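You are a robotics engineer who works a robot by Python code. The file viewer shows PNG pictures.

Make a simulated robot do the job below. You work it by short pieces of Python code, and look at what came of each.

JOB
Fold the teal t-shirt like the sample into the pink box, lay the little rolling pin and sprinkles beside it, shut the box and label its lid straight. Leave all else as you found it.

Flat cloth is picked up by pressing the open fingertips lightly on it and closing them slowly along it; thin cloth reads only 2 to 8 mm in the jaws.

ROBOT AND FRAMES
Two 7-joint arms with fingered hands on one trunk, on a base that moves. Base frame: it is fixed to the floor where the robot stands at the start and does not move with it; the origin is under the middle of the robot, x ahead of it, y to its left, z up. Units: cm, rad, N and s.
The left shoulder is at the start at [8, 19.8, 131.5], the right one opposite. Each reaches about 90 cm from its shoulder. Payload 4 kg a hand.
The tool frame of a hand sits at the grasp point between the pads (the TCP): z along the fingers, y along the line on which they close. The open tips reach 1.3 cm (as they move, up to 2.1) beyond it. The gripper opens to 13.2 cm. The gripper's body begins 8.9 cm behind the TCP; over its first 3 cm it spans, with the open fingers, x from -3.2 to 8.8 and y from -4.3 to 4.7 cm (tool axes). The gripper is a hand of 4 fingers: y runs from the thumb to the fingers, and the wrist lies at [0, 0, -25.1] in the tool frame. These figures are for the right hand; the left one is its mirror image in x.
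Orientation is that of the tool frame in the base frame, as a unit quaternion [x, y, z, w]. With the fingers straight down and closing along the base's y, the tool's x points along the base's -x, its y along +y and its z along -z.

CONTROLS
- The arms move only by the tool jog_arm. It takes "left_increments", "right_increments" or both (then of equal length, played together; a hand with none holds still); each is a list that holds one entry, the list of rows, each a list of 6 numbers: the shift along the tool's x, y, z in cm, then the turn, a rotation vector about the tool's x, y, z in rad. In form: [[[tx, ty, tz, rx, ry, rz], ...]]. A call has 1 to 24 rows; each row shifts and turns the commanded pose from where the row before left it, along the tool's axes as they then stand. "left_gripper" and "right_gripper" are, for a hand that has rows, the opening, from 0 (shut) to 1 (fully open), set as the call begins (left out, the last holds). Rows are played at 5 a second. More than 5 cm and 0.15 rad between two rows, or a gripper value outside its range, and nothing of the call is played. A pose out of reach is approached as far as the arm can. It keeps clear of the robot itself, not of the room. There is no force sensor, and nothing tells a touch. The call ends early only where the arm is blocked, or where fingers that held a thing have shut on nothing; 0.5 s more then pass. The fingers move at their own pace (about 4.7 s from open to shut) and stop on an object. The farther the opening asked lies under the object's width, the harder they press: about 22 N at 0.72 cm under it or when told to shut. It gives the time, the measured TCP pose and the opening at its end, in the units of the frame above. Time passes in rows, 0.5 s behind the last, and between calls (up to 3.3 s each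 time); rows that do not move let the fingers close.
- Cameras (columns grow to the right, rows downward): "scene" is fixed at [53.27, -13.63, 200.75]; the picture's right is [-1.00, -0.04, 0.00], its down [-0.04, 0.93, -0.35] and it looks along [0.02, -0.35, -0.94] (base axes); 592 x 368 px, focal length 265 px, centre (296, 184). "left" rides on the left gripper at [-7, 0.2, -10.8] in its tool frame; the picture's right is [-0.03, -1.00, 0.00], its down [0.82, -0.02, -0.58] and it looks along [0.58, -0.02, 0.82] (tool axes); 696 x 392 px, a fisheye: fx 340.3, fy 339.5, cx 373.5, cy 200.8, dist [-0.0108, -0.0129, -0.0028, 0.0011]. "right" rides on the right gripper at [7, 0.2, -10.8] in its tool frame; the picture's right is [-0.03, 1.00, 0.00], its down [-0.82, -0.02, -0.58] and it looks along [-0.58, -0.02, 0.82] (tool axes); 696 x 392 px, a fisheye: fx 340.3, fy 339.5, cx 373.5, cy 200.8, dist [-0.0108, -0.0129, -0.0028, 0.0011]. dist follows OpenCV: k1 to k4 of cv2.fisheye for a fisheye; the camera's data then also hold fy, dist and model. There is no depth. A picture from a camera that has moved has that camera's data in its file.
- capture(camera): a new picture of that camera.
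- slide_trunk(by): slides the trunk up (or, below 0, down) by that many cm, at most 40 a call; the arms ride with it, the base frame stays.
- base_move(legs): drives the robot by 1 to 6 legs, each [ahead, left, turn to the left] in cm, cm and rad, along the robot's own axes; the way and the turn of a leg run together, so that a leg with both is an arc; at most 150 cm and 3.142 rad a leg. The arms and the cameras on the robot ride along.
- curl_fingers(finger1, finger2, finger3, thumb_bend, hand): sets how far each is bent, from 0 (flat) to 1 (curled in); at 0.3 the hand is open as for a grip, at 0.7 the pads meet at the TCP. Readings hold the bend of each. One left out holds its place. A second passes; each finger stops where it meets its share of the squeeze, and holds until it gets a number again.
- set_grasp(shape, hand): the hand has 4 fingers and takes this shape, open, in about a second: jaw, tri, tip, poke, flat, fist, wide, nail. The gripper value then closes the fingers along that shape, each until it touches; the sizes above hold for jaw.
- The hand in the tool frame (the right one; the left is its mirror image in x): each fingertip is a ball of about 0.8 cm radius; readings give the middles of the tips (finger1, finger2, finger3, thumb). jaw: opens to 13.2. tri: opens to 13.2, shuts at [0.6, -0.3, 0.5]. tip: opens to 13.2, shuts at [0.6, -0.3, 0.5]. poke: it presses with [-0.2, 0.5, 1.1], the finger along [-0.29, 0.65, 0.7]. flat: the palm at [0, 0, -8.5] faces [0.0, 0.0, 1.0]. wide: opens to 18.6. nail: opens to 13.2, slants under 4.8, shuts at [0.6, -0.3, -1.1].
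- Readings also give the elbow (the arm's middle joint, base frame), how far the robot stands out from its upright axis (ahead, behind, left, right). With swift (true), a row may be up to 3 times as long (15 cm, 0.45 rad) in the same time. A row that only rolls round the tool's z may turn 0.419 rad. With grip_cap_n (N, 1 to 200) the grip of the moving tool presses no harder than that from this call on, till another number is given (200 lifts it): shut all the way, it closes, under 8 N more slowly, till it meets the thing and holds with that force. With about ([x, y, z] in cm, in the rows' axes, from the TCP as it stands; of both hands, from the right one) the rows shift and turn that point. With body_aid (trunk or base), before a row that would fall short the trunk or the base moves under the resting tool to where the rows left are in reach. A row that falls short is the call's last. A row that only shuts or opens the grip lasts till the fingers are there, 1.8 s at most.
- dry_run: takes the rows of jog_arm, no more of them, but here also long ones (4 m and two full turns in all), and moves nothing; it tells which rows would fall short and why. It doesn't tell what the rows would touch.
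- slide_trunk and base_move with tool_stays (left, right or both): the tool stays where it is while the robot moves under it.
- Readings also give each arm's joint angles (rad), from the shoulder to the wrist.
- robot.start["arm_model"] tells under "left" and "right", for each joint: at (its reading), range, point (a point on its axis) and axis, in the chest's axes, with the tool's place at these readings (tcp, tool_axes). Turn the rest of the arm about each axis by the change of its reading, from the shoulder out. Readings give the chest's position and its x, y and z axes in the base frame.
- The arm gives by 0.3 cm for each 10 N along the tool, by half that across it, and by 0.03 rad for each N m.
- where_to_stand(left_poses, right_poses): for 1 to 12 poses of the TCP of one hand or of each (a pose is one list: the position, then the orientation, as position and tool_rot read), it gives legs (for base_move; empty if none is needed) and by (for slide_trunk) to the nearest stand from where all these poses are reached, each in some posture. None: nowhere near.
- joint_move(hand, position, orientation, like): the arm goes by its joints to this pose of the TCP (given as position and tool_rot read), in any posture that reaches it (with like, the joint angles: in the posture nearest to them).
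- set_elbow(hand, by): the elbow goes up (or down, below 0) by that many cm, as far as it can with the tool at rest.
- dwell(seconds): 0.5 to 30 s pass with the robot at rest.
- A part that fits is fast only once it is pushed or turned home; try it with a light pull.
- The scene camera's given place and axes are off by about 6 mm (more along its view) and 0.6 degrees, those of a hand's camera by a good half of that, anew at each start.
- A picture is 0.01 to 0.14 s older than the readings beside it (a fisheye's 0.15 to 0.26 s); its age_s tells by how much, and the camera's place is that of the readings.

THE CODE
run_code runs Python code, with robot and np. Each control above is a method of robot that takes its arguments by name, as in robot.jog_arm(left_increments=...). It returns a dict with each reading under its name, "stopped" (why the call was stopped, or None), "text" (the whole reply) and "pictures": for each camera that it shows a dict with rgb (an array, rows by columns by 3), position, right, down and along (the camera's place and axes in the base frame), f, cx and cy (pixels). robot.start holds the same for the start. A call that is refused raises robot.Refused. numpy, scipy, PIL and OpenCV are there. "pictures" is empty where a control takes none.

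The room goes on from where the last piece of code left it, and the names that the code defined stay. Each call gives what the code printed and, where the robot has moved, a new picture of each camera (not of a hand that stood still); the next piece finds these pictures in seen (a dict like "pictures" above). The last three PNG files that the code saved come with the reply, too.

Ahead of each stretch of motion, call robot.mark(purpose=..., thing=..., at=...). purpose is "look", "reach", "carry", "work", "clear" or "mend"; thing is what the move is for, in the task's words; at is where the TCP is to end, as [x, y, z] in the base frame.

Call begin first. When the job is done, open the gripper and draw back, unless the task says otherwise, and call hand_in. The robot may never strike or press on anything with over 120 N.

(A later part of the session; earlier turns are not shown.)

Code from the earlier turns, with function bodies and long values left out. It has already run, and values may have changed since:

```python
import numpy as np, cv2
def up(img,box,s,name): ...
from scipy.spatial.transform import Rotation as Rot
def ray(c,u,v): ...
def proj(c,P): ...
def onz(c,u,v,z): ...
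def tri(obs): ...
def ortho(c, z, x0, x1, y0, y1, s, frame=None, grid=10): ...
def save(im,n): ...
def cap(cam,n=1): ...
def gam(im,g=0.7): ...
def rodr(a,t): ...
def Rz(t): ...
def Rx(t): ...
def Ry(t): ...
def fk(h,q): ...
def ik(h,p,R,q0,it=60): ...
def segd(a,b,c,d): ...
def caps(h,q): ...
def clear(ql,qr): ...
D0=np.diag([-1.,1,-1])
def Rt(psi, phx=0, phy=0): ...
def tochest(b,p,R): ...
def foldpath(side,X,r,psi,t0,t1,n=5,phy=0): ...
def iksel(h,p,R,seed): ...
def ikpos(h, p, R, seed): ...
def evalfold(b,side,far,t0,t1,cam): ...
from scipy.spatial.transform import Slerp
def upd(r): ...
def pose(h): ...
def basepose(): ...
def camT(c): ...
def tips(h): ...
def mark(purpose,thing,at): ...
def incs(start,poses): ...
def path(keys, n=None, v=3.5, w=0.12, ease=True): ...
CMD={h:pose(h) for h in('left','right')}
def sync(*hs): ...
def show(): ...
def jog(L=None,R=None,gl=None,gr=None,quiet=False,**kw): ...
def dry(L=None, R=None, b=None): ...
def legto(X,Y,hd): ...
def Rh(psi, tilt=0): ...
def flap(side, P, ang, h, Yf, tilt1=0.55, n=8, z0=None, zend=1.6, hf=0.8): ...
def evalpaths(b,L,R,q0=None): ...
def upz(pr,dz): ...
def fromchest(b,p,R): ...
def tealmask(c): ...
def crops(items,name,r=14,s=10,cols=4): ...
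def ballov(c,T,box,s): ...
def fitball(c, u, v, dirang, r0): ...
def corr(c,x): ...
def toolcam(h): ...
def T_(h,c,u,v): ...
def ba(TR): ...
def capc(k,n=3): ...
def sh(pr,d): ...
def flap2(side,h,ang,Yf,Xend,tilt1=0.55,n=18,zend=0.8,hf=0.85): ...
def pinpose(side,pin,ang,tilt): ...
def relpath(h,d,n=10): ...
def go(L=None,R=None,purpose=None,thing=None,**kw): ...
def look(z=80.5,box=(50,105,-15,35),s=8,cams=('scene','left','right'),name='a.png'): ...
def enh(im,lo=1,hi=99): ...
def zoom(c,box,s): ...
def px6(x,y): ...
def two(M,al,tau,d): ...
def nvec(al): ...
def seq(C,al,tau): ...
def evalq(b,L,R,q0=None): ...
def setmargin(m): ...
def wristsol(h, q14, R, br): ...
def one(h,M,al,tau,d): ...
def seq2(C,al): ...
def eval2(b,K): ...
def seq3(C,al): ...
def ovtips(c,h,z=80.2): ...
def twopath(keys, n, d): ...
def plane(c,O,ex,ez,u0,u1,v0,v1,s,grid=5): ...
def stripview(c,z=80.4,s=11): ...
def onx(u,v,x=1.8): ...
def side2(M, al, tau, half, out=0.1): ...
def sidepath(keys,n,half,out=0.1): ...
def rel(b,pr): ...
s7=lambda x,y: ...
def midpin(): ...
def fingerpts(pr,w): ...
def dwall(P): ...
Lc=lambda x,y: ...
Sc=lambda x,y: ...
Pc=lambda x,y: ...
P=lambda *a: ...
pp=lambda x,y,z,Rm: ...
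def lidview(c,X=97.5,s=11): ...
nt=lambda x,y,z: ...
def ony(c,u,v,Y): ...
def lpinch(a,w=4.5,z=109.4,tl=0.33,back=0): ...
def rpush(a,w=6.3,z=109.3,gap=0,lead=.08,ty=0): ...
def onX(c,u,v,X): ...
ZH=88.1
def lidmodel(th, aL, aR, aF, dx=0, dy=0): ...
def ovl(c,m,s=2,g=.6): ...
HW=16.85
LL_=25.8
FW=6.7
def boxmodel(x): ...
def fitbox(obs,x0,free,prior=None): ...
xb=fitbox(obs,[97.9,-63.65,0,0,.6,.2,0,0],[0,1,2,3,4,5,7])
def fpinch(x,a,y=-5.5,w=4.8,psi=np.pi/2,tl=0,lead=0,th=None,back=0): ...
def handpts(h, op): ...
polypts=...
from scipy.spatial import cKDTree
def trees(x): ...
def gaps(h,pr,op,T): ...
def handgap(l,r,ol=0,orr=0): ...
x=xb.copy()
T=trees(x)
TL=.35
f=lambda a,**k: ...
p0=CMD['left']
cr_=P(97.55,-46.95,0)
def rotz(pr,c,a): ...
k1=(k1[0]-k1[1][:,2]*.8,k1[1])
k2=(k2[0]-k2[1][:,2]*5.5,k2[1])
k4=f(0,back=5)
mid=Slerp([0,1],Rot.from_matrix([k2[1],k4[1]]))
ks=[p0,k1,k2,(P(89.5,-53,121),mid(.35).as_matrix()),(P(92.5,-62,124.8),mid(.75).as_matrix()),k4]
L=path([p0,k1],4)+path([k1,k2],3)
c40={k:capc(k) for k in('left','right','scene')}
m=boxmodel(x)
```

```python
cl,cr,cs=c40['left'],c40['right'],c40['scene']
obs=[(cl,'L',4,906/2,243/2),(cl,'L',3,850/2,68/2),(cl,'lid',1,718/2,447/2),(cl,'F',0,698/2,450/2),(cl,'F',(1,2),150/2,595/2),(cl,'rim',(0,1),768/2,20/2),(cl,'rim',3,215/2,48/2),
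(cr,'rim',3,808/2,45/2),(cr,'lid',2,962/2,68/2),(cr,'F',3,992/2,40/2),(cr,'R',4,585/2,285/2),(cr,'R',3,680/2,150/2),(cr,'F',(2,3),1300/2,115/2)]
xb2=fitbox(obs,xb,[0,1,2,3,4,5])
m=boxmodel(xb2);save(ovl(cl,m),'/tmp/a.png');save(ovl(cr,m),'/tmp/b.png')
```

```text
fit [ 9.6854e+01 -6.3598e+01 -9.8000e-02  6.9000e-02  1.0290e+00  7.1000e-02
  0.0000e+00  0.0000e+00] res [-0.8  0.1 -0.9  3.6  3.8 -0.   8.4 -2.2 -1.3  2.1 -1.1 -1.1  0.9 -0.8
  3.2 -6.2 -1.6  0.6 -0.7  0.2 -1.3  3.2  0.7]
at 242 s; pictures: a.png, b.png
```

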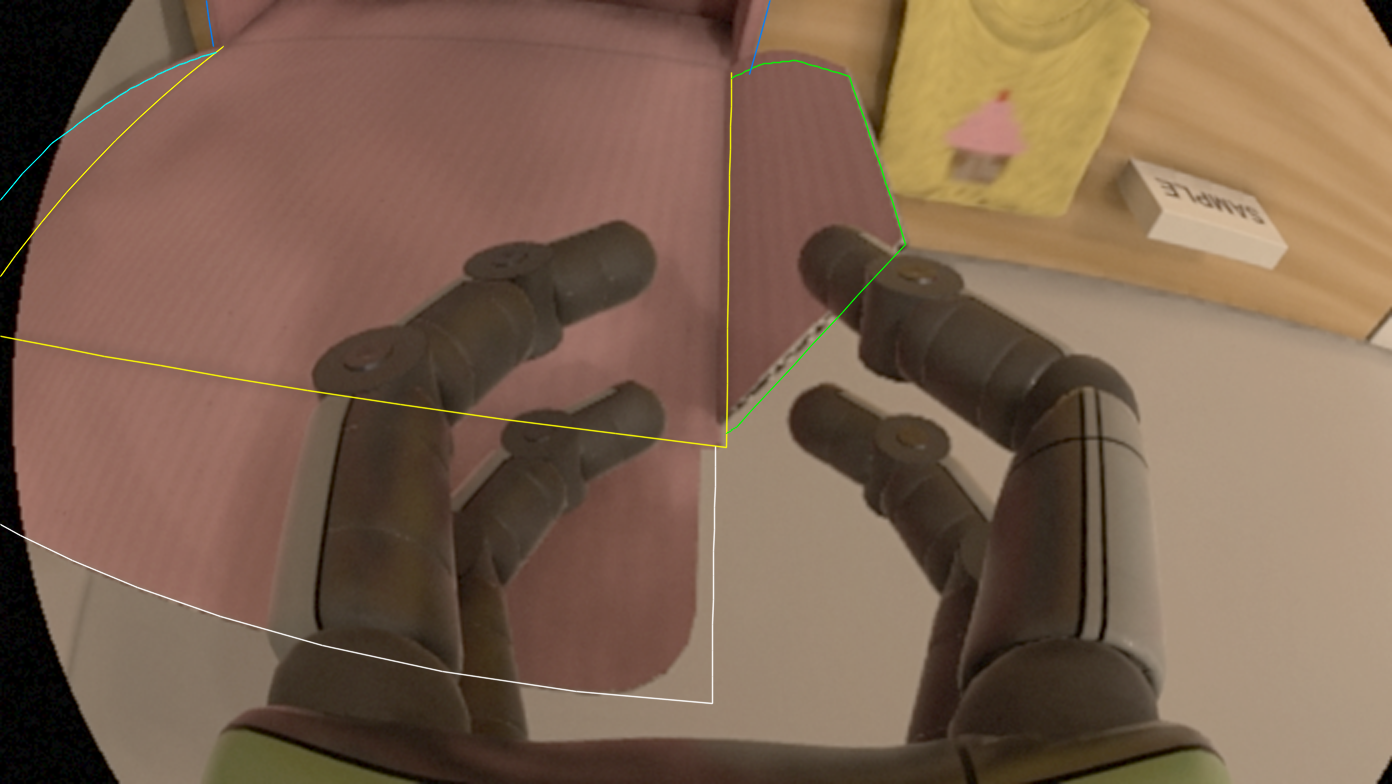

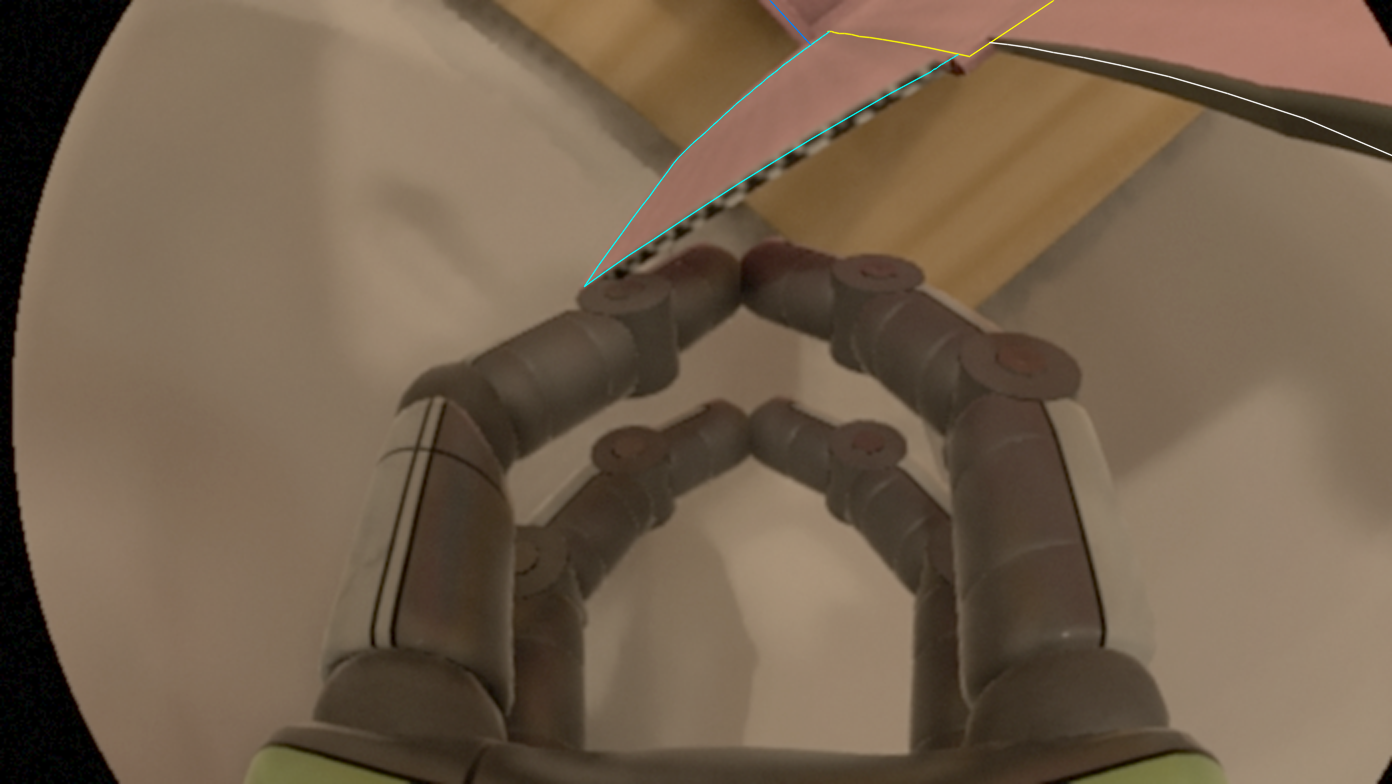

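```python
xb=xb2.copy();xb[5]=.07
def lidfr(x,th=None):
    return P(x[0],x[1],ZH),Rz(x[2])@Ry(-(x[3] if th is None else th))
def rpush2(x,a,w=5.9,h=21.5,gap=0,lead=.08,th=None,ty=0):
    O,Rl=lidfr(x,th);R=Rl@Rz(-a-lead)@Ry(ty)@D0;p=O+Rl@(P(0,-HW,h)+Rz(-a)@P(2.85+gap,-w,0))
    return (p-R[:,2]*.5,R)
O,Rl=lidfr(xb);pr=CMD['right']
for nm,q in(('tcp',(0,0,.5)),('outer dj',(1.8,-2.7,.4)),('outer tip',(1.8,-.8,.5))):
    v=Rl.T@(pr[0]+pr[1]@np.array(q)-O)-P(0,-HW,0);print(nm,(Rz(xb[5])@v).round(2))
T=trees(xb);f=lambda a,**k:fpinch(xb,a,tl=TL,**k)
p0=CMD['left'];k4=f(0,back=4.6);mid=Slerp([0,1],Rot.from_matrix([p0[1],k4[1]]))
ks=[p0,(P(88.8,-52,121),mid(.3).as_matrix()),(P(91.5,-61,125),mid(.72).as_matrix()),k4]
L=path(ks,v=4,w=.145);print(len(L))
for l in L: print(l[0].round(1),gaps('left',l,2.6,T))
r=dry(L)
for a in(.07,.4,.8,1.2,1.57,1.75,1.9):
    x=xb.copy();x[5]=a;rp=rpush2(xb,a);print(a,rp[0].round(1),gaps('right',rp,0,trees(x)),handgap(f(0),rp))
```

```text
tcp [ 3.71 -5.92 21.22]
outer dj [ 0.69 -7.07 21.54]
outer tip [ 1.79 -5.53 21.35]
16
[ 90.9 -47.4 115.6] {'lid': 2.6, 'L': 2.9, 'R': 26.9, 'F': 1.9}
[ 90.5 -47.9 116.4] {'lid': 3.6, 'L': 3.7, 'R': 26.7, 'F': 2.5}
[ 89.8 -48.8 117.7] {'lid': 5.2, 'L': 5.1, 'R': 26.3, 'F': 3.4}
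[ 89.2 -50.1 119.2] {'lid': 6.4, 'L': 6.6, 'R': 25.7, 'F': 3.3}
[ 88.8 -51.4 120.5] {'lid': 7.2, 'L': 7.8, 'R': 24.8, 'F': 2.9}
[ 88.9 -52.8 121.6] {'lid': 7.9, 'L': 9.1, 'R': 23.9, 'F': 2.5}
[ 89.2 -54.4 122.6] {'lid': 8.6, 'L': 10.0, 'R': 23.0, 'F': 2.3}
[ 89.7 -56.1 123.6] {'lid': 9.0, 'L': 11.0, 'R': 22.0, 'F': 2.4}
[ 90.3 -57.8 124.3] {'lid': 9.1, 'L': 12.2, 'R': 21.1, 'F': 2.8}
[ 91.  -59.6 124.9] {'lid': 9.3, 'L': 13.6, 'R': 20.1, 'F': 2.4}
[ 91.6 -61.3 125. ] {'lid': 9.3, 'L': 15.0, 'R': 19.1, 'F': 2.2}
[ 92.3 -63.  124.8] {'lid': 9.0, 'L': 16.5, 'R': 17.9, 'F': 1.9}
[ 93.  -64.7 124.4] {'lid': 8.6, 'L': 18.0, 'R': 16.5, 'F': 1.6}
[ 93.6 -66.  123.9] {'lid': 8.2, 'L': 18.7, 'R': 15.4, 'F': 1.5}
[ 93.9 -66.8 123.5] {'lid': 7.9, 'L': 18.6, 'R': 14.6, 'F': 1.5}
[ 94.  -67.1 123.4] {'lid': 7.8, 'L': 18.6, 'R': 14.3, 'F': 1.6}
every row is in reach
0.07 [ 95.5 -86.5 110.2] {'lid': 0.8, 'L': 34.0, 'R': -0.1, 'F': 1.1} 9.8
0.4 [ 93.4 -86.8 110.1] {'lid': 0.8, 'L': 34.4, 'R': -0.1, 'F': 1.2} 10.0
0.8 [ 90.9 -86.1 109.9] {'lid': 0.8, 'L': 33.8, 'R': -0.1, 'F': 1.2} 8.4
1.2 [ 88.8 -84.6 109.7] {'lid': 0.8, 'L': 31.2, 'R': -0.1, 'F': 1.2} 5.9
1.57 [ 87.6 -82.5 109.6] {'lid': 0.8, 'L': 28.9, 'R': -0.1, 'F': 1.1} 3.4
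1.75 [ 87.2 -81.3 109.6] {'lid': 0.8, 'L': 27.9, 'R': -0.1, 'F': 1.1} 2.3
1.9 [ 87.2 -80.4 109.6] {'lid': 0.8, 'L': 27.2, 'R': -0.1, 'F': 1.1} 1.5
at 242 s; pictures: scene
```

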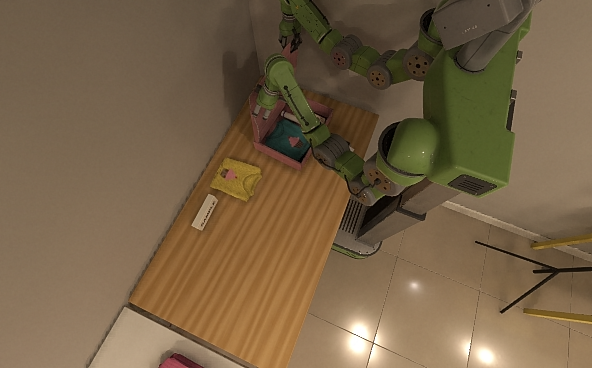

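```python
YP=-4.5;f=lambda a,**k:fpinch(xb,a,tl=TL,y=YP,**k)
k4=f(0,back=4.6);mid=Slerp([0,1],Rot.from_matrix([p0[1],k4[1]]))
ks=[p0,(P(88.8,-52,121),mid(.3).as_matrix()),(P(91.5,-60.5,125),mid(.72).as_matrix()),k4]
L=path(ks,v=4,w=.145)
r=go(L,None,'reach','front flap of the lid')
c41={k:capc(k) for k in('left',)}
m=boxmodel(xb);save(ovl(c41['left'],m),'/tmp/a.png')
```

```text
every row is in reach
left [ 94.16 -66.14 123.41] err [ 0.02 -0.05  0.  ] [0.002 0.    0.003] open 2.59 q [-0.52  0.89  0.74  0.43  2.59  2.32 -0.34]
right [ 96.28 -86.73 110.  ] err [-0.13 -0.04  0.  ] [0.    0.002 0.001] open 0.06 q [0.34 0.66 0.54 0.8  2.03 2.65 0.92]
t 245.7 base [ 3.4330e+01 -4.8440e+01  1.0000e-02  1.4209e+02] stopped None
at 246 s; pictures: scene, left, a.png
```

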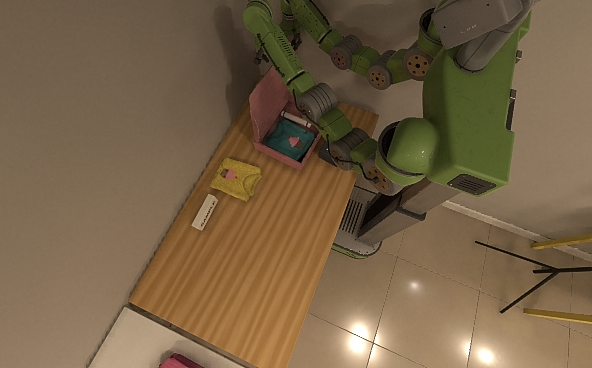

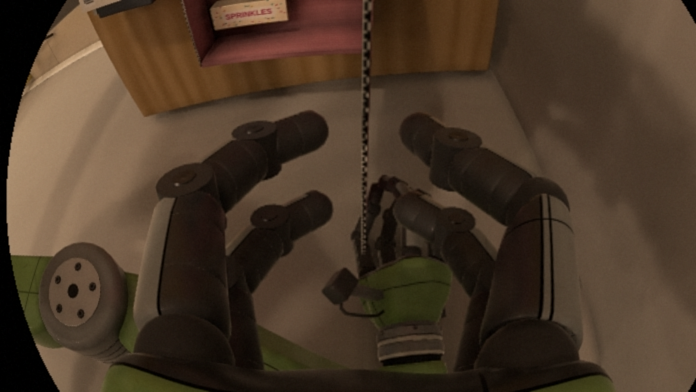

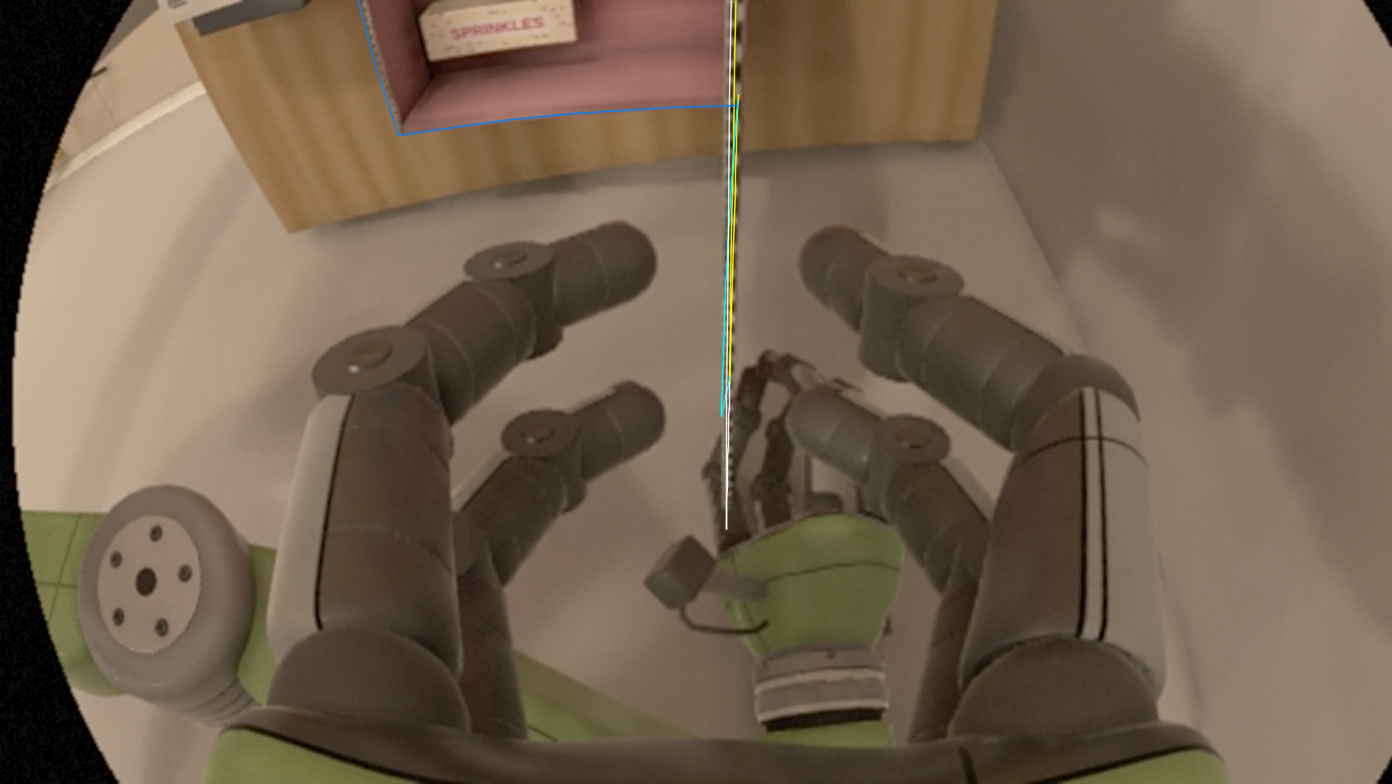

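```python
from scipy.optimize import brentq
def flapgap(x,a,pr):
    # signed distance of right hand from right flap (box frame 2D)
    O,Rl=lidfr(x);q,rad=handpts('right',0);wv=(pr[0]+q@pr[1].T-O)@Rl-P(0,-HW,0);wv=wv@Rz(a).T
    n_,w_,h_=wv[:,0],-wv[:,1],wv[:,2];top=25.3-np.clip(w_,0,FW)*.343
    dw=np.maximum(w_-FW,0)+np.maximum(-w_,0);dh=np.maximum(h_-top,0)
    return float((np.sign(n_)*np.sqrt(n_**2+dw**2+dh**2)-rad-.15)[np.hypot(dw,dh)<rad+.5].min())
def easev(n,a_=.15):
    s=np.arange(1,n+1)/n
    return np.where(s<a_,s*s/(2*a_*(1-a_)),np.where(s>1-a_,1-(1-s)**2/(2*a_*(1-a_)),(s-a_/2)/(1-a_)))
print(flapgap(xb,.07,CMD['right']))
Rr=[]
for s_ in easev(14):
    a=.07+(1.8-.07)*s_;ld=max(.08,.62-(a-.07)*.7);w=np.interp(a,[.07,.3,.9,1.4],[5.9,5.5,5.6,5.9])
    g=brentq(lambda g:flapgap(xb,a,rpush2(xb,a,w=w,gap=g,lead=ld,h=21.4))+.05,-.5,2.5)
    Rr.append(rpush2(xb,a,w=w,gap=g,lead=ld,h=21.4));print(round(a,2),round(g,2),Rr[-1][0].round(1),handgap(f(0),Rr[-1]))
L=path([CMD['left'],f(0)],4)
r=dry(L+[L[-1]]*14,[CMD['right']]*4+Rr)
```

```text
-0.36425825155446045
0.1 1.19 [ 96.5 -86.8 110.2] 9.6
0.21 1.08 [ 95.7 -86.8 110.1] 9.5
0.35 0.86 [ 94.6 -86.8 110.1] 9.4
0.5 0.58 [ 93.4 -86.7 110. ] 9.4
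0.64 0.34 [ 92.3 -86.5 109.9] 9.2
0.79 0.2 [ 91.3 -86.1 109.8] 9.0
0.94 0.14 [ 90.4 -85.7 109.8] 8.3
1.08 0.12 [ 89.6 -85.1 109.7] 7.5
1.23 0.09 [ 88.8 -84.5 109.6] 6.6
1.37 0.05 [ 88.1 -83.7 109.6] 5.7
1.52 0.05 [ 87.7 -82.9 109.5] 4.7
1.66 0.05 [ 87.4 -82.  109.5] 3.8
1.77 0.05 [ 87.2 -81.3 109.5] 3.2
1.8 0.05 [ 87.2 -81.1 109.5] 3.0
every row is in reach
at 246 s; pictures: scene
```

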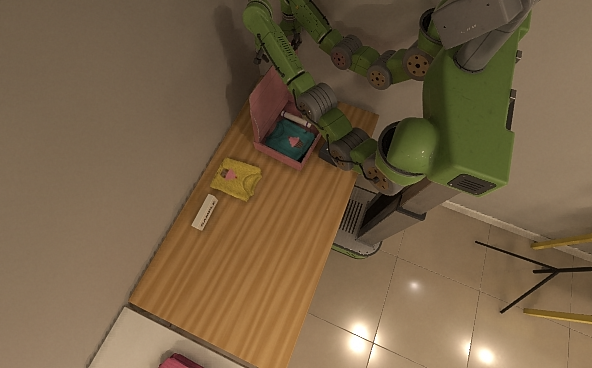

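```python
mark('reach','front flap of the lid',f(0)[0])
r=jog(L,None,gl=0.11,quiet=True)
r=jog([f(0)]*3,None,gl=0,grip_cap_n=22)
mark('work','right side flap of the lid',Rr[-1][0])
r=jog(None,Rr[:6])
c42={k:capc(k) for k in('left','right')}
x=xb.copy();x[5]=.79;m=boxmodel(x);save(ovl(c42['left'],m),'/tmp/a.png');save(ovl(c42['right'],m),'/tmp/b.png')
```

```text
left [ 94.33 -67.73 119.07] err [ 0.05 -0.04 -0.02] [ 0.001  0.    -0.006] open 0.0 q [-0.54  0.88  0.63  0.47  2.66  2.19 -0.27]
right [ 96.29 -86.72 109.99] err [-0.12 -0.04 -0.01] [0.    0.002 0.001] open 0.13 q [0.34 0.66 0.54 0.8  2.03 2.65 0.92]
t 248.8 base [ 3.4330e+01 -4.8440e+01  1.0000e-02  1.4209e+02] stopped None
left [ 94.25 -67.67 119.11] err [-0.04  0.03  0.02] [-0.001  0.    -0.013] open 0.0 q [-0.54  0.88  0.6   0.51  2.66  2.2  -0.28]
right [ 91.22 -86.17 110.02] err [-0.07 -0.06  0.2 ] [0.001 0.003 0.001] open 0.1 q [0.37 0.32 0.8  0.99 1.93 2.79 0.99]
t 250.6 base [ 3.4330e+01 -4.8440e+01  1.0000e-02  1.4268e+02] stopped None
at 251 s; pictures: scene, right, left, a.png, b.png
```

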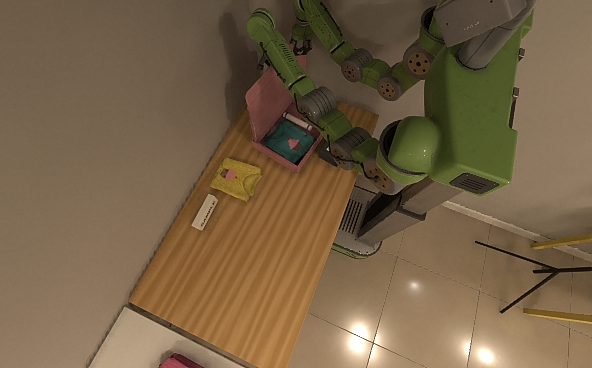

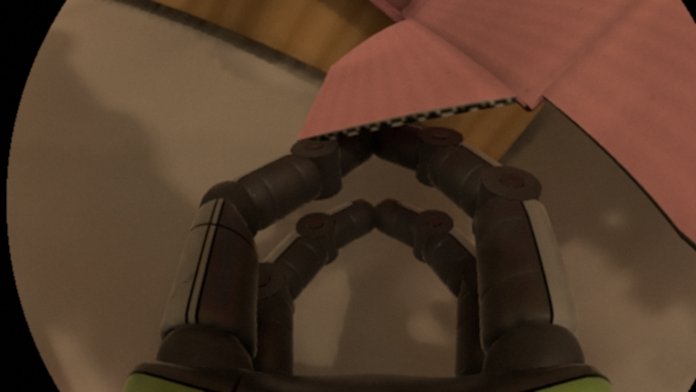

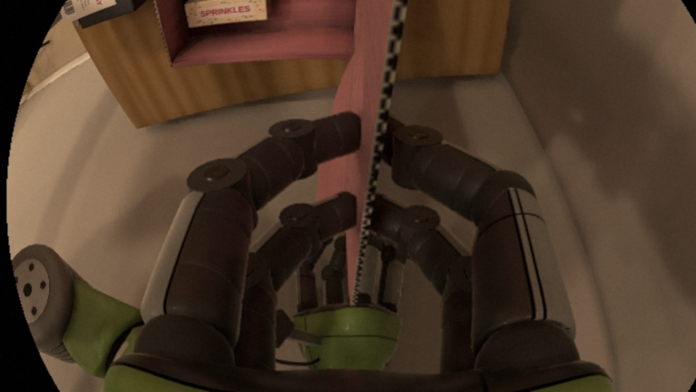

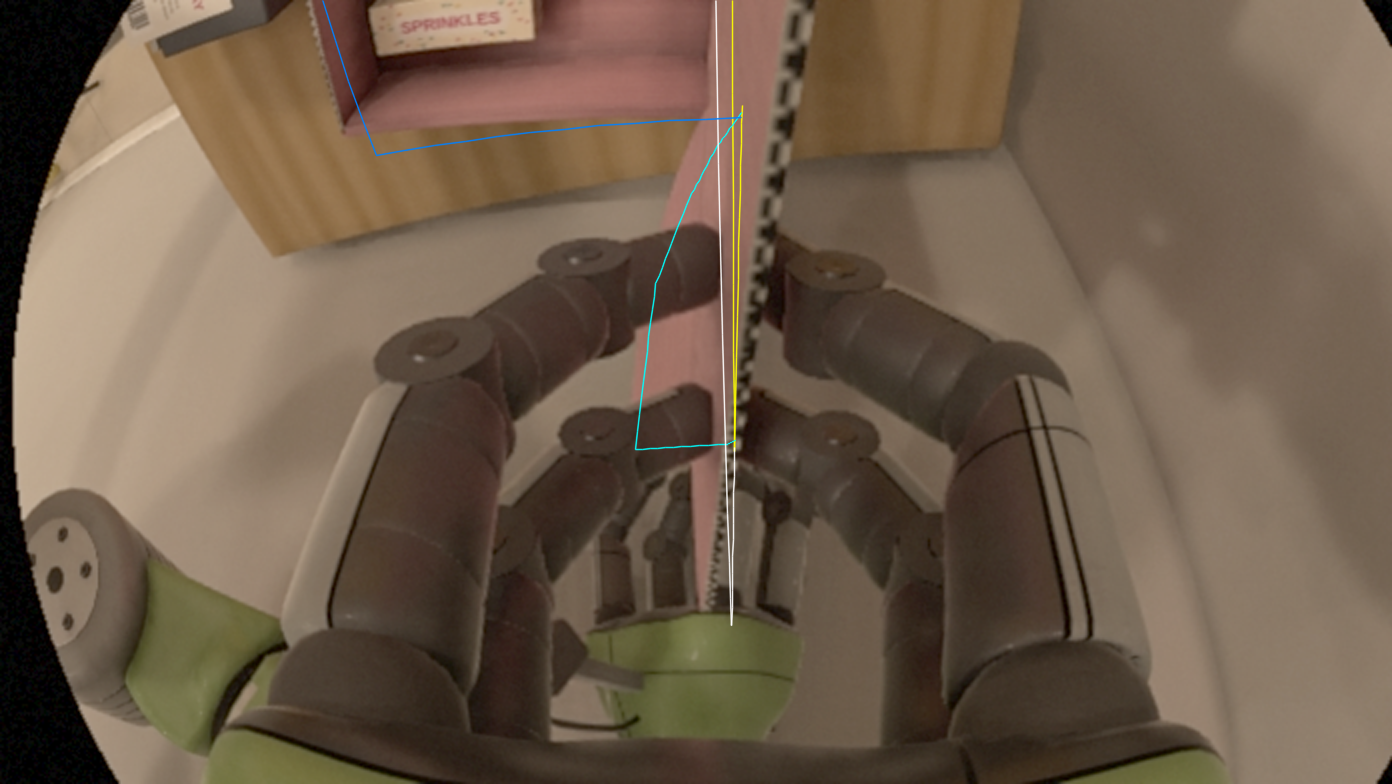

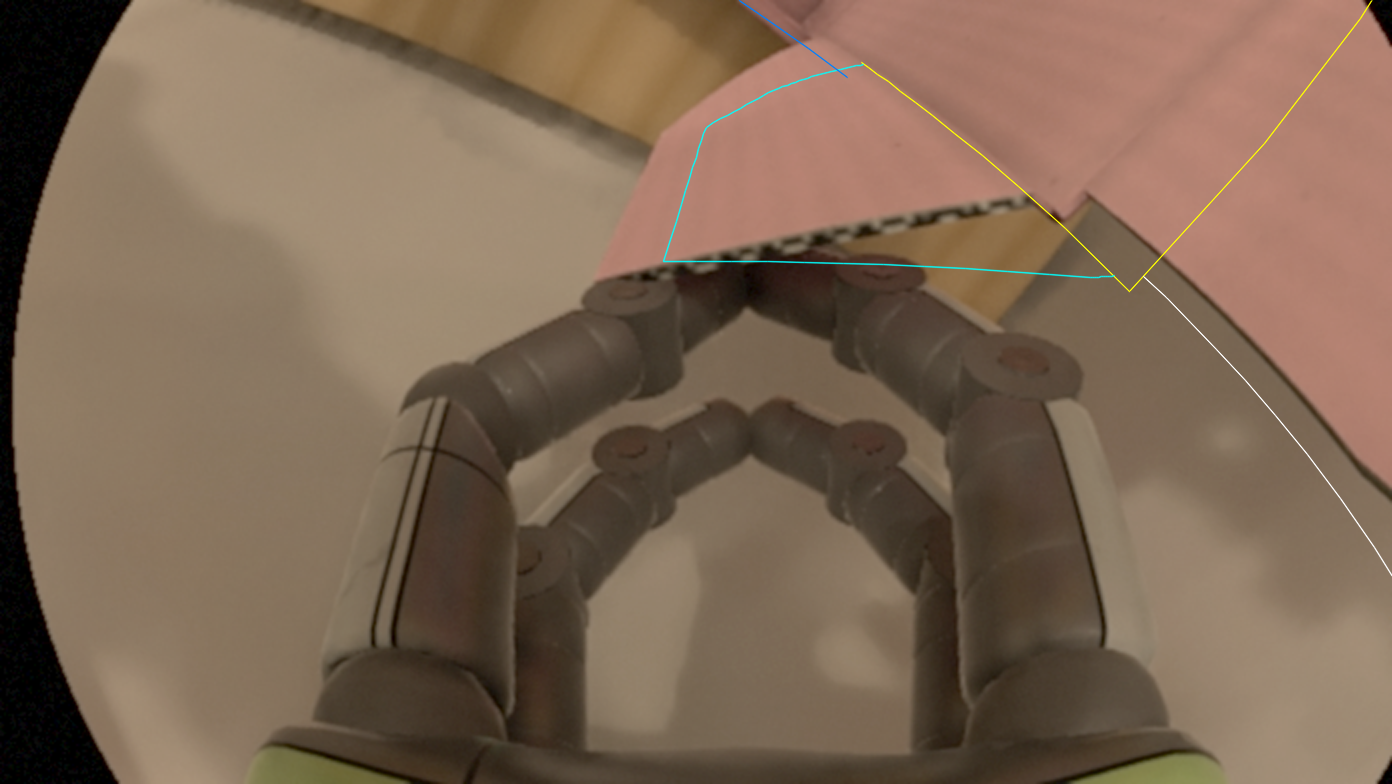

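```python
cl,cr=c42['left'],c42['right'];cs=c42['scene']=capc('scene')
obs=[(cl,'rim',2,343/2,134/2),(cl,'rim',(1,2),312/2,15/2),(cl,'rim',(2,3),600/2,115/2),(cl,'F',(1,2),795/2,50/2),(cl,'F',(1,2),740/2,400/2),(cl,'F',(1,2),716/2,590/2),
(cr,'rim',3,790/2,45/2),(cr,'lid',2,1062/2,212/2),(cr,'F',3,1088/2,195/2),(cr,'R',4,595/2,278/2),(cr,'R',3,662/2,133/2),(cr,'F',(2,3),1300/2,400/2)]
xb3=fitbox(obs,xb,[0,1,2,3,5,6])
m=boxmodel(xb3);save(ovl(cl,m),'/tmp/a.png');save(ovl(cr,m),'/tmp/b.png')
im=ovl(cs,m,6,.7);save(im[200:1300,1200:2400],'/tmp/c.png')
print(np.array(m['rim']).round(1))
```

```text
fit [ 9.5887e+01 -6.3546e+01 -1.8400e-01  4.2000e-02  1.0290e+00  5.0200e-01
 -8.8000e-02  0.0000e+00] res [-2.6  0.9 -3.2 -1.   0.3  0.1 -2.6  7.9  0.5  2.5 -1.1 -2.1 -0.3  2.1
 -0.1  0.3 -1.6  2.3]
[[ 99.2 -45.9  88. ]
 [ 73.5 -41.2  88. ]
 [ 66.9 -76.4  88. ]
 [ 92.6 -81.1  88. ]]
at 251 s; pictures: a.png, b.png, c.png
```

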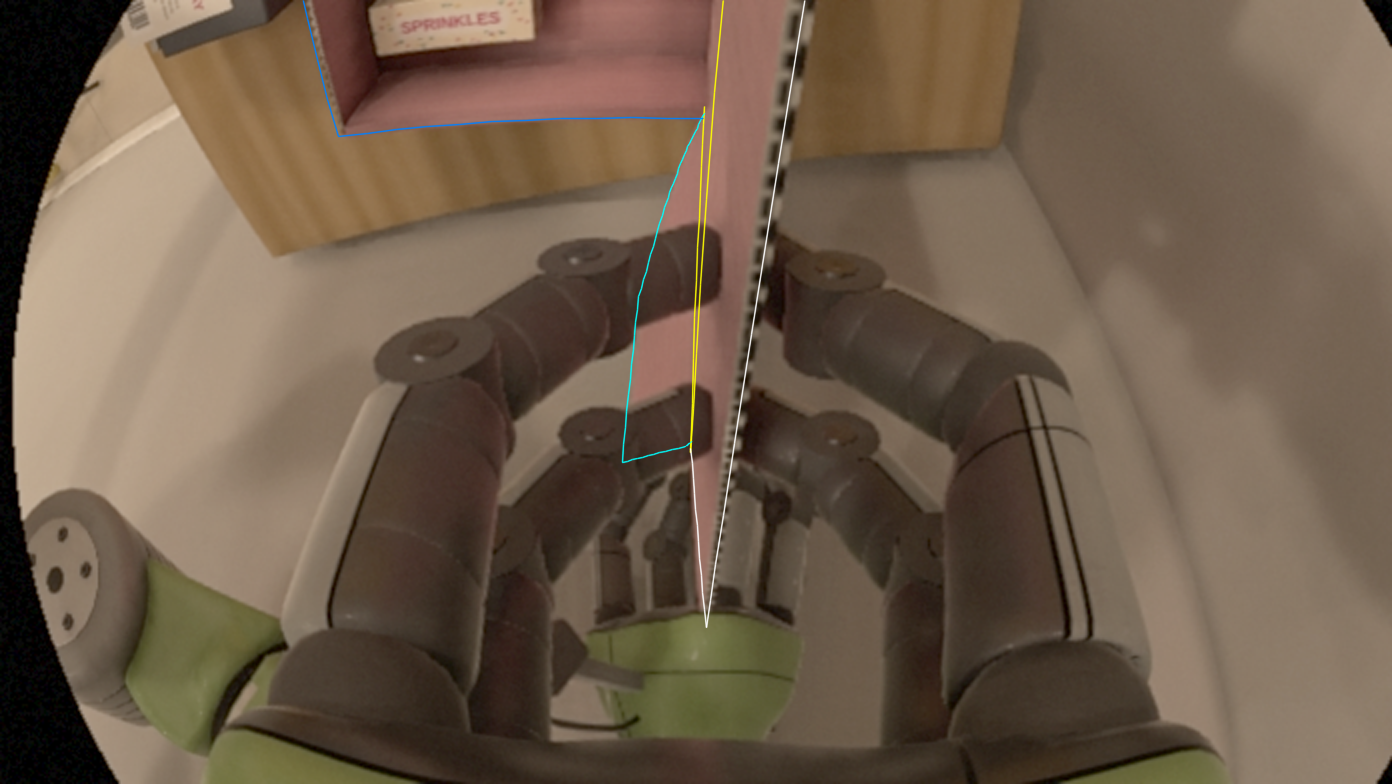

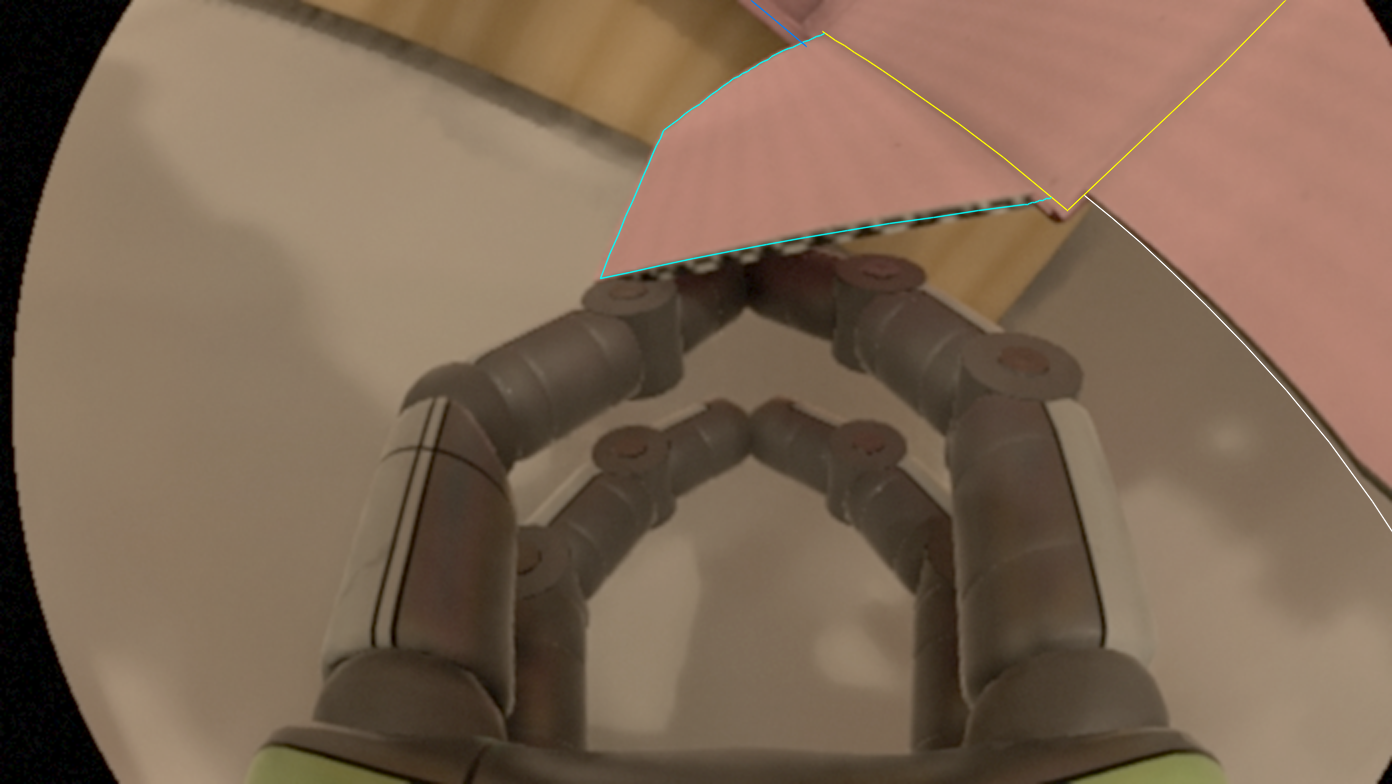

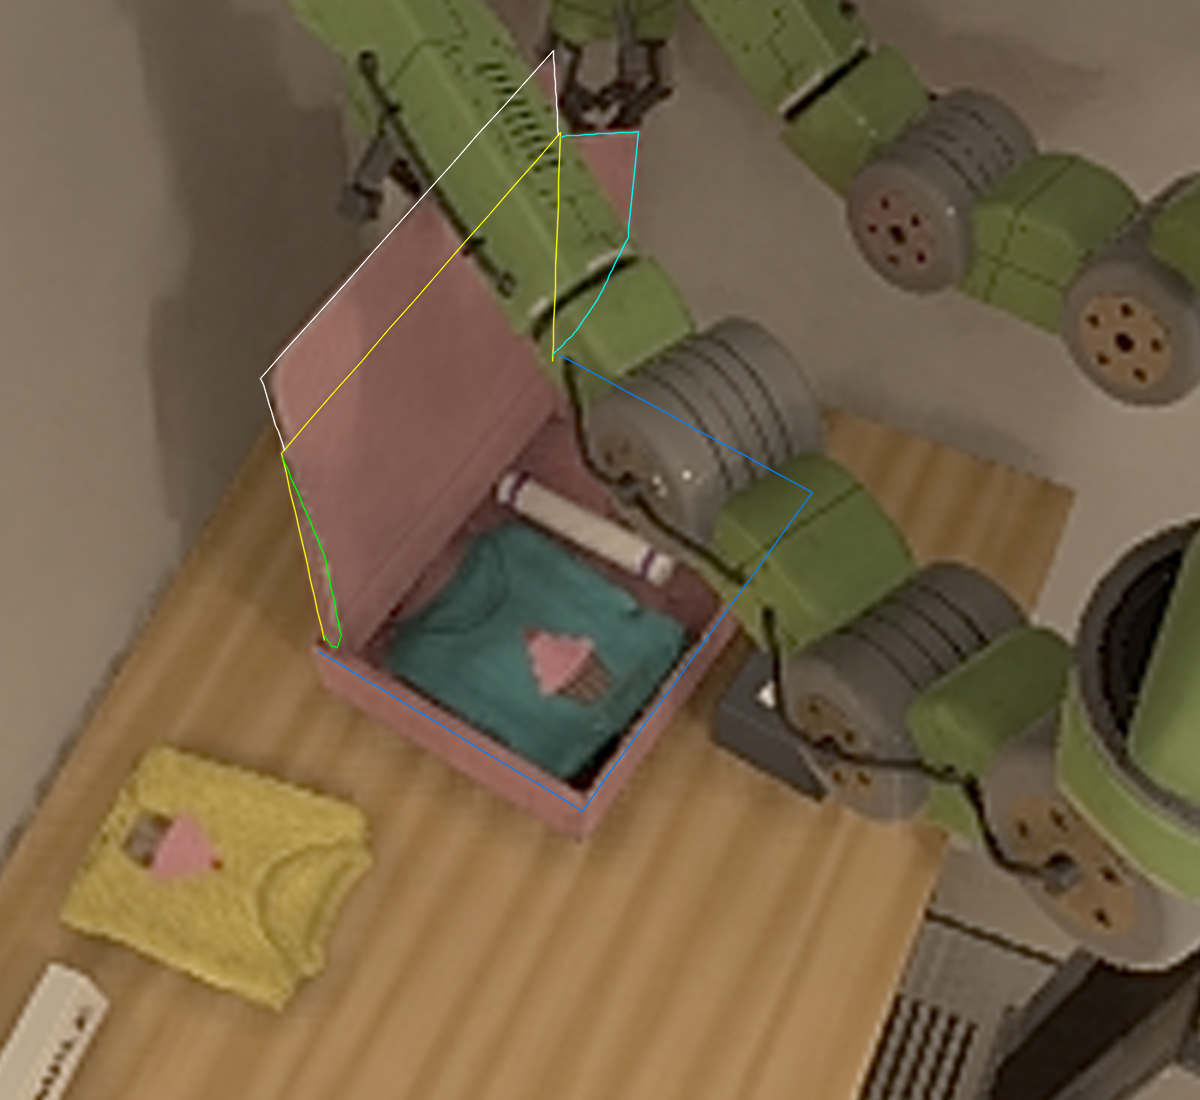

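```python
xb=xb3.copy();print(flapgap(xb,.5,CMD['right']))
O,Rl=lidfr(xb);pr=CMD['right'];print((Rz(.5)@(Rl.T@(pr[0]+pr[1][:,2]*.5-O)-P(0,-HW,0))).round(2))
Rr=[]
for s_ in easev(11):
    a=.52+(1.78-.52)*s_;ld=max(.08,.3-(a-.52)*.5);w=np.interp(a,[.5,.9,1.4],[5.2,5.5,5.9])
    g=brentq(lambda g:flapgap(xb,a,rpush2(xb,a,w=w,gap=g,lead=ld,h=21.4))+.15,-.5,2.5)
    Rr.append(rpush2(xb,a,w=w,gap=g,lead=ld,h=21.4));print(round(a,2),round(g,2),Rr[-1][0].round(1),handgap(CMD['left'],Rr[-1]))
r=go(None,Rr,'work','right side flap of the lid')
c43={k:capc(k) for k in('left','right','scene')}
x=xb.copy();x[5]=1.78;m=boxmodel(x);save(ovl(c43['left'],m),'/tmp/a.png');save(ovl(c43['right'],m),'/tmp/b.png')
```

```text
-0.16216054953785106
[ 3.44 -5.15 21.22]
0.56 0.45 [ 90.8 -86.  110. ] 8.9
0.68 0.33 [ 89.9 -85.8 109.9] 8.7
0.81 0.15 [ 89.  -85.4 109.9] 8.5
0.95 0.06 [ 88.1 -84.9 109.9] 8.1
1.08 0.03 [ 87.4 -84.4 109.8] 7.4
1.22 -0.0 [ 86.7 -83.7 109.8] 6.5
1.35 -0.05 [ 86.1 -82.9 109.8] 5.7
1.49 -0.07 [ 85.7 -82.1 109.7] 4.8
1.62 -0.07 [ 85.5 -81.3 109.7] 3.9
1.74 -0.07 [ 85.4 -80.5 109.7] 3.2
1.78 -0.07 [ 85.4 -80.3 109.7] 2.9
every row is in reach
left [ 94.37 -67.56 119.16] err [0.08 0.14 0.07] [ 0.003 -0.003 -0.015] open 0.0 q [-0.54  0.88  0.6   0.5   2.66  2.2  -0.28]
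right [ 85.27 -80.34 109.75] err [-0.11 -0.09  0.04] [ 0.003  0.005 -0.   ] open 1.38 q [ 0.29 -0.1   1.26  0.94  1.83  2.88  2.02]
t 253.3 base [ 3.4330e+01 -4.8440e+01  1.0000e-02  1.4268e+02] stopped None
at 254 s; pictures: scene, right, a.png, b.png
```

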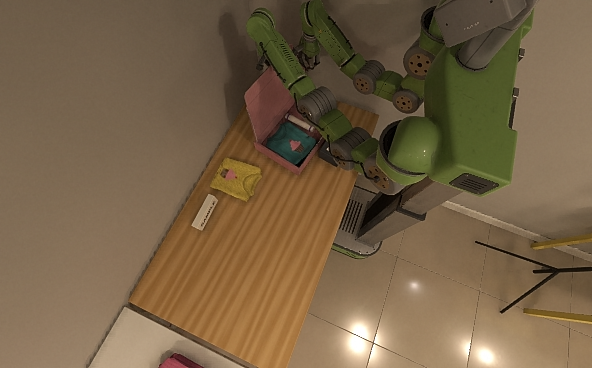

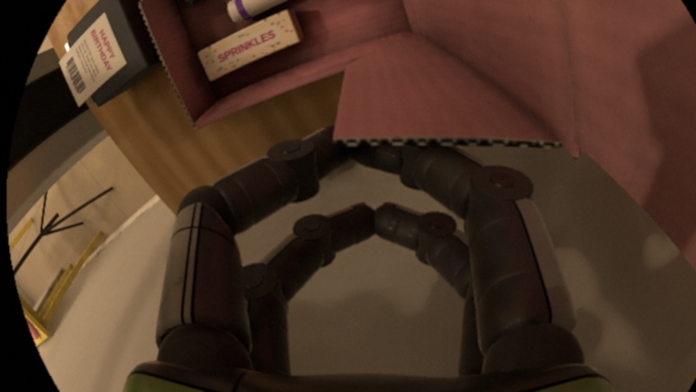

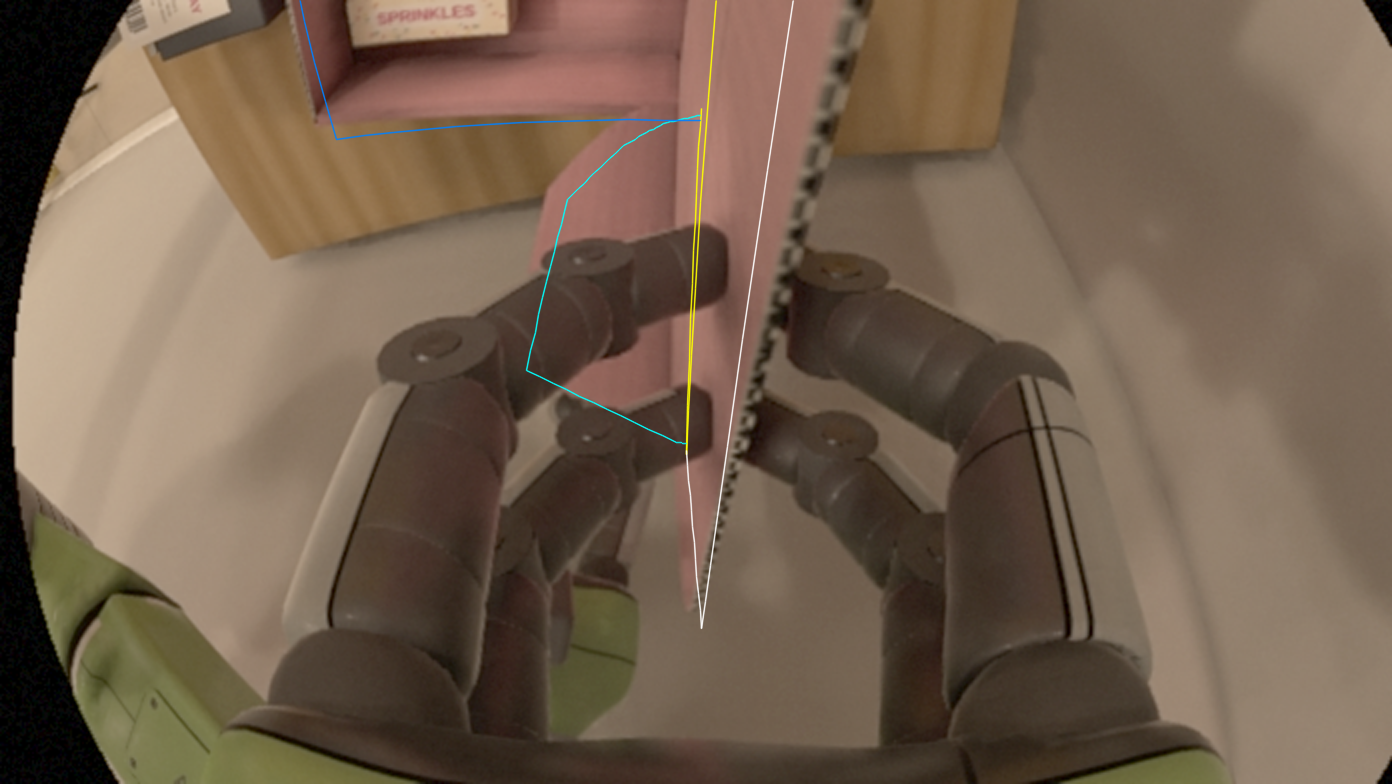

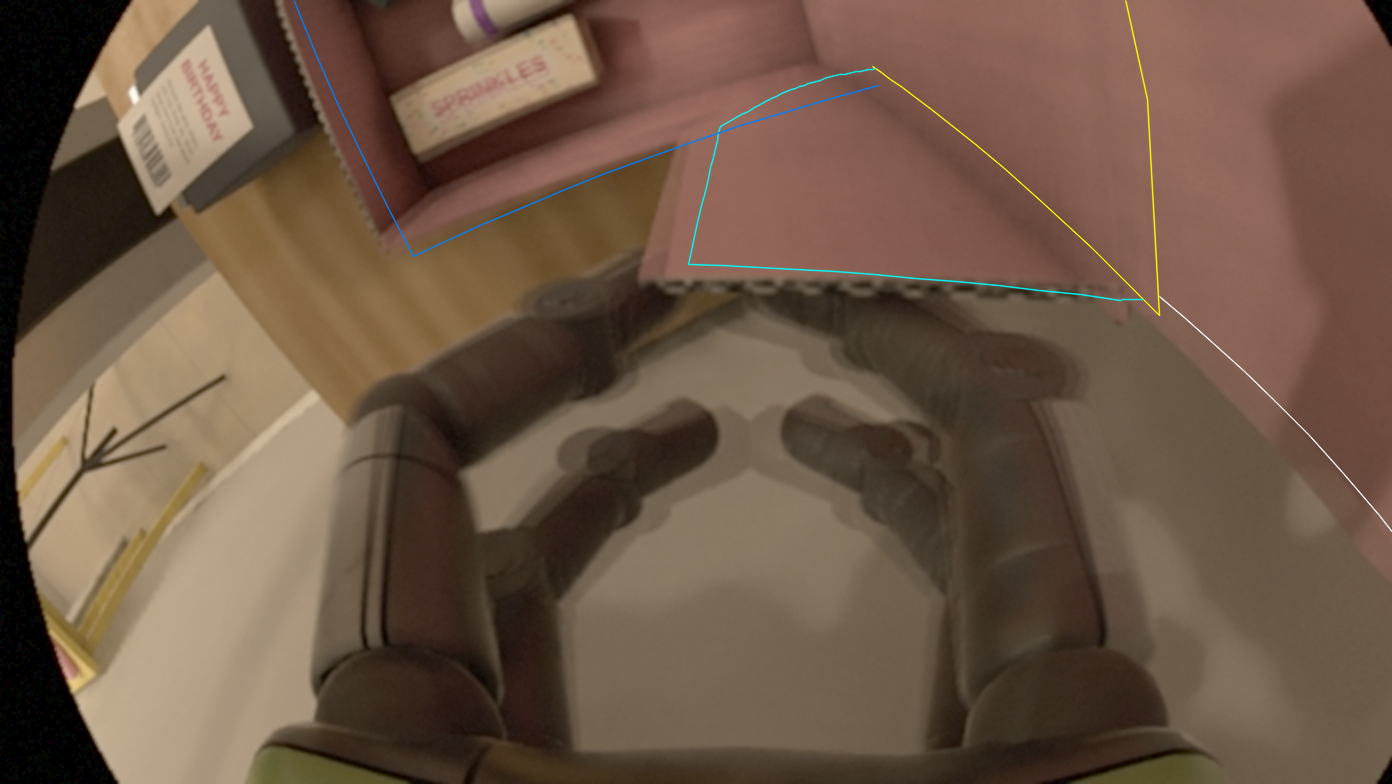

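```python
print(r['text'])
c43={k:capc(k) for k in('left','right','scene')}
save(ovl(c43['left'],m),'/tmp/a.png');save(ovl(c43['right'],m),'/tmp/b.png')
rr=robot.capture(camera='right');print(rr['text'])
```

```text
time: 253.3
left_position: [65.67, -95.69, 119.16]
left_tool_rot: [-0.513, 0.84, -0.121, -0.128]
left_opening: 0.0
left_shape: jaw
left_bend: [0.71, 0.7, 0.71, 0.7]
left_fingertips: [[-1.78, 0.47, 0.45], [1.8, 0.81, 0.42], [1.86, -0.46, 0.42], [-1.84, -0.69, 0.56]]
left_joint angles: [-0.541, 0.88, 0.599, 0.504, 2.66, 2.197, -0.281]
left_elbow: [48.8, -64.3, 134.0]
right_position: [52.76, -104.6, 109.75]
right_tool_rot: [0.931, 0.366, 0.012, 0.014]
right_opening: 1.38
right_shape: jaw
right_bend: [0.67, 0.66, 0.67, 0.65]
right_fingertips: [[1.73, 1.34, 0.57], [-1.75, 1.41, 0.4], [-1.82, -1.19, 0.49], [1.78, -1.45, 0.36]]
right_joint angles: [0.29, -0.101, 1.264, 0.942, 1.831, 2.883, 2.023]
right_elbow: [28.9, -87.4, 122.6]
right joints allow a turn about the tool's z of: [0.873, -5.411]
trunk travel left (down, up): [-83.2, 0.8]
robot x, y, heading: [15.75, -57.24, -0.34]
stands out: [66.0, 28.0, 29.0, 37.0]
chest position: [15.95, -57.52, 142.68]
chest axes: [[0.9434, -0.3315, -0.0031], [0.3315, 0.9434, 0.0012], [0.0025, -0.0022, 1.0]]
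taken
at 254 s; pictures: a.png, b.png
```

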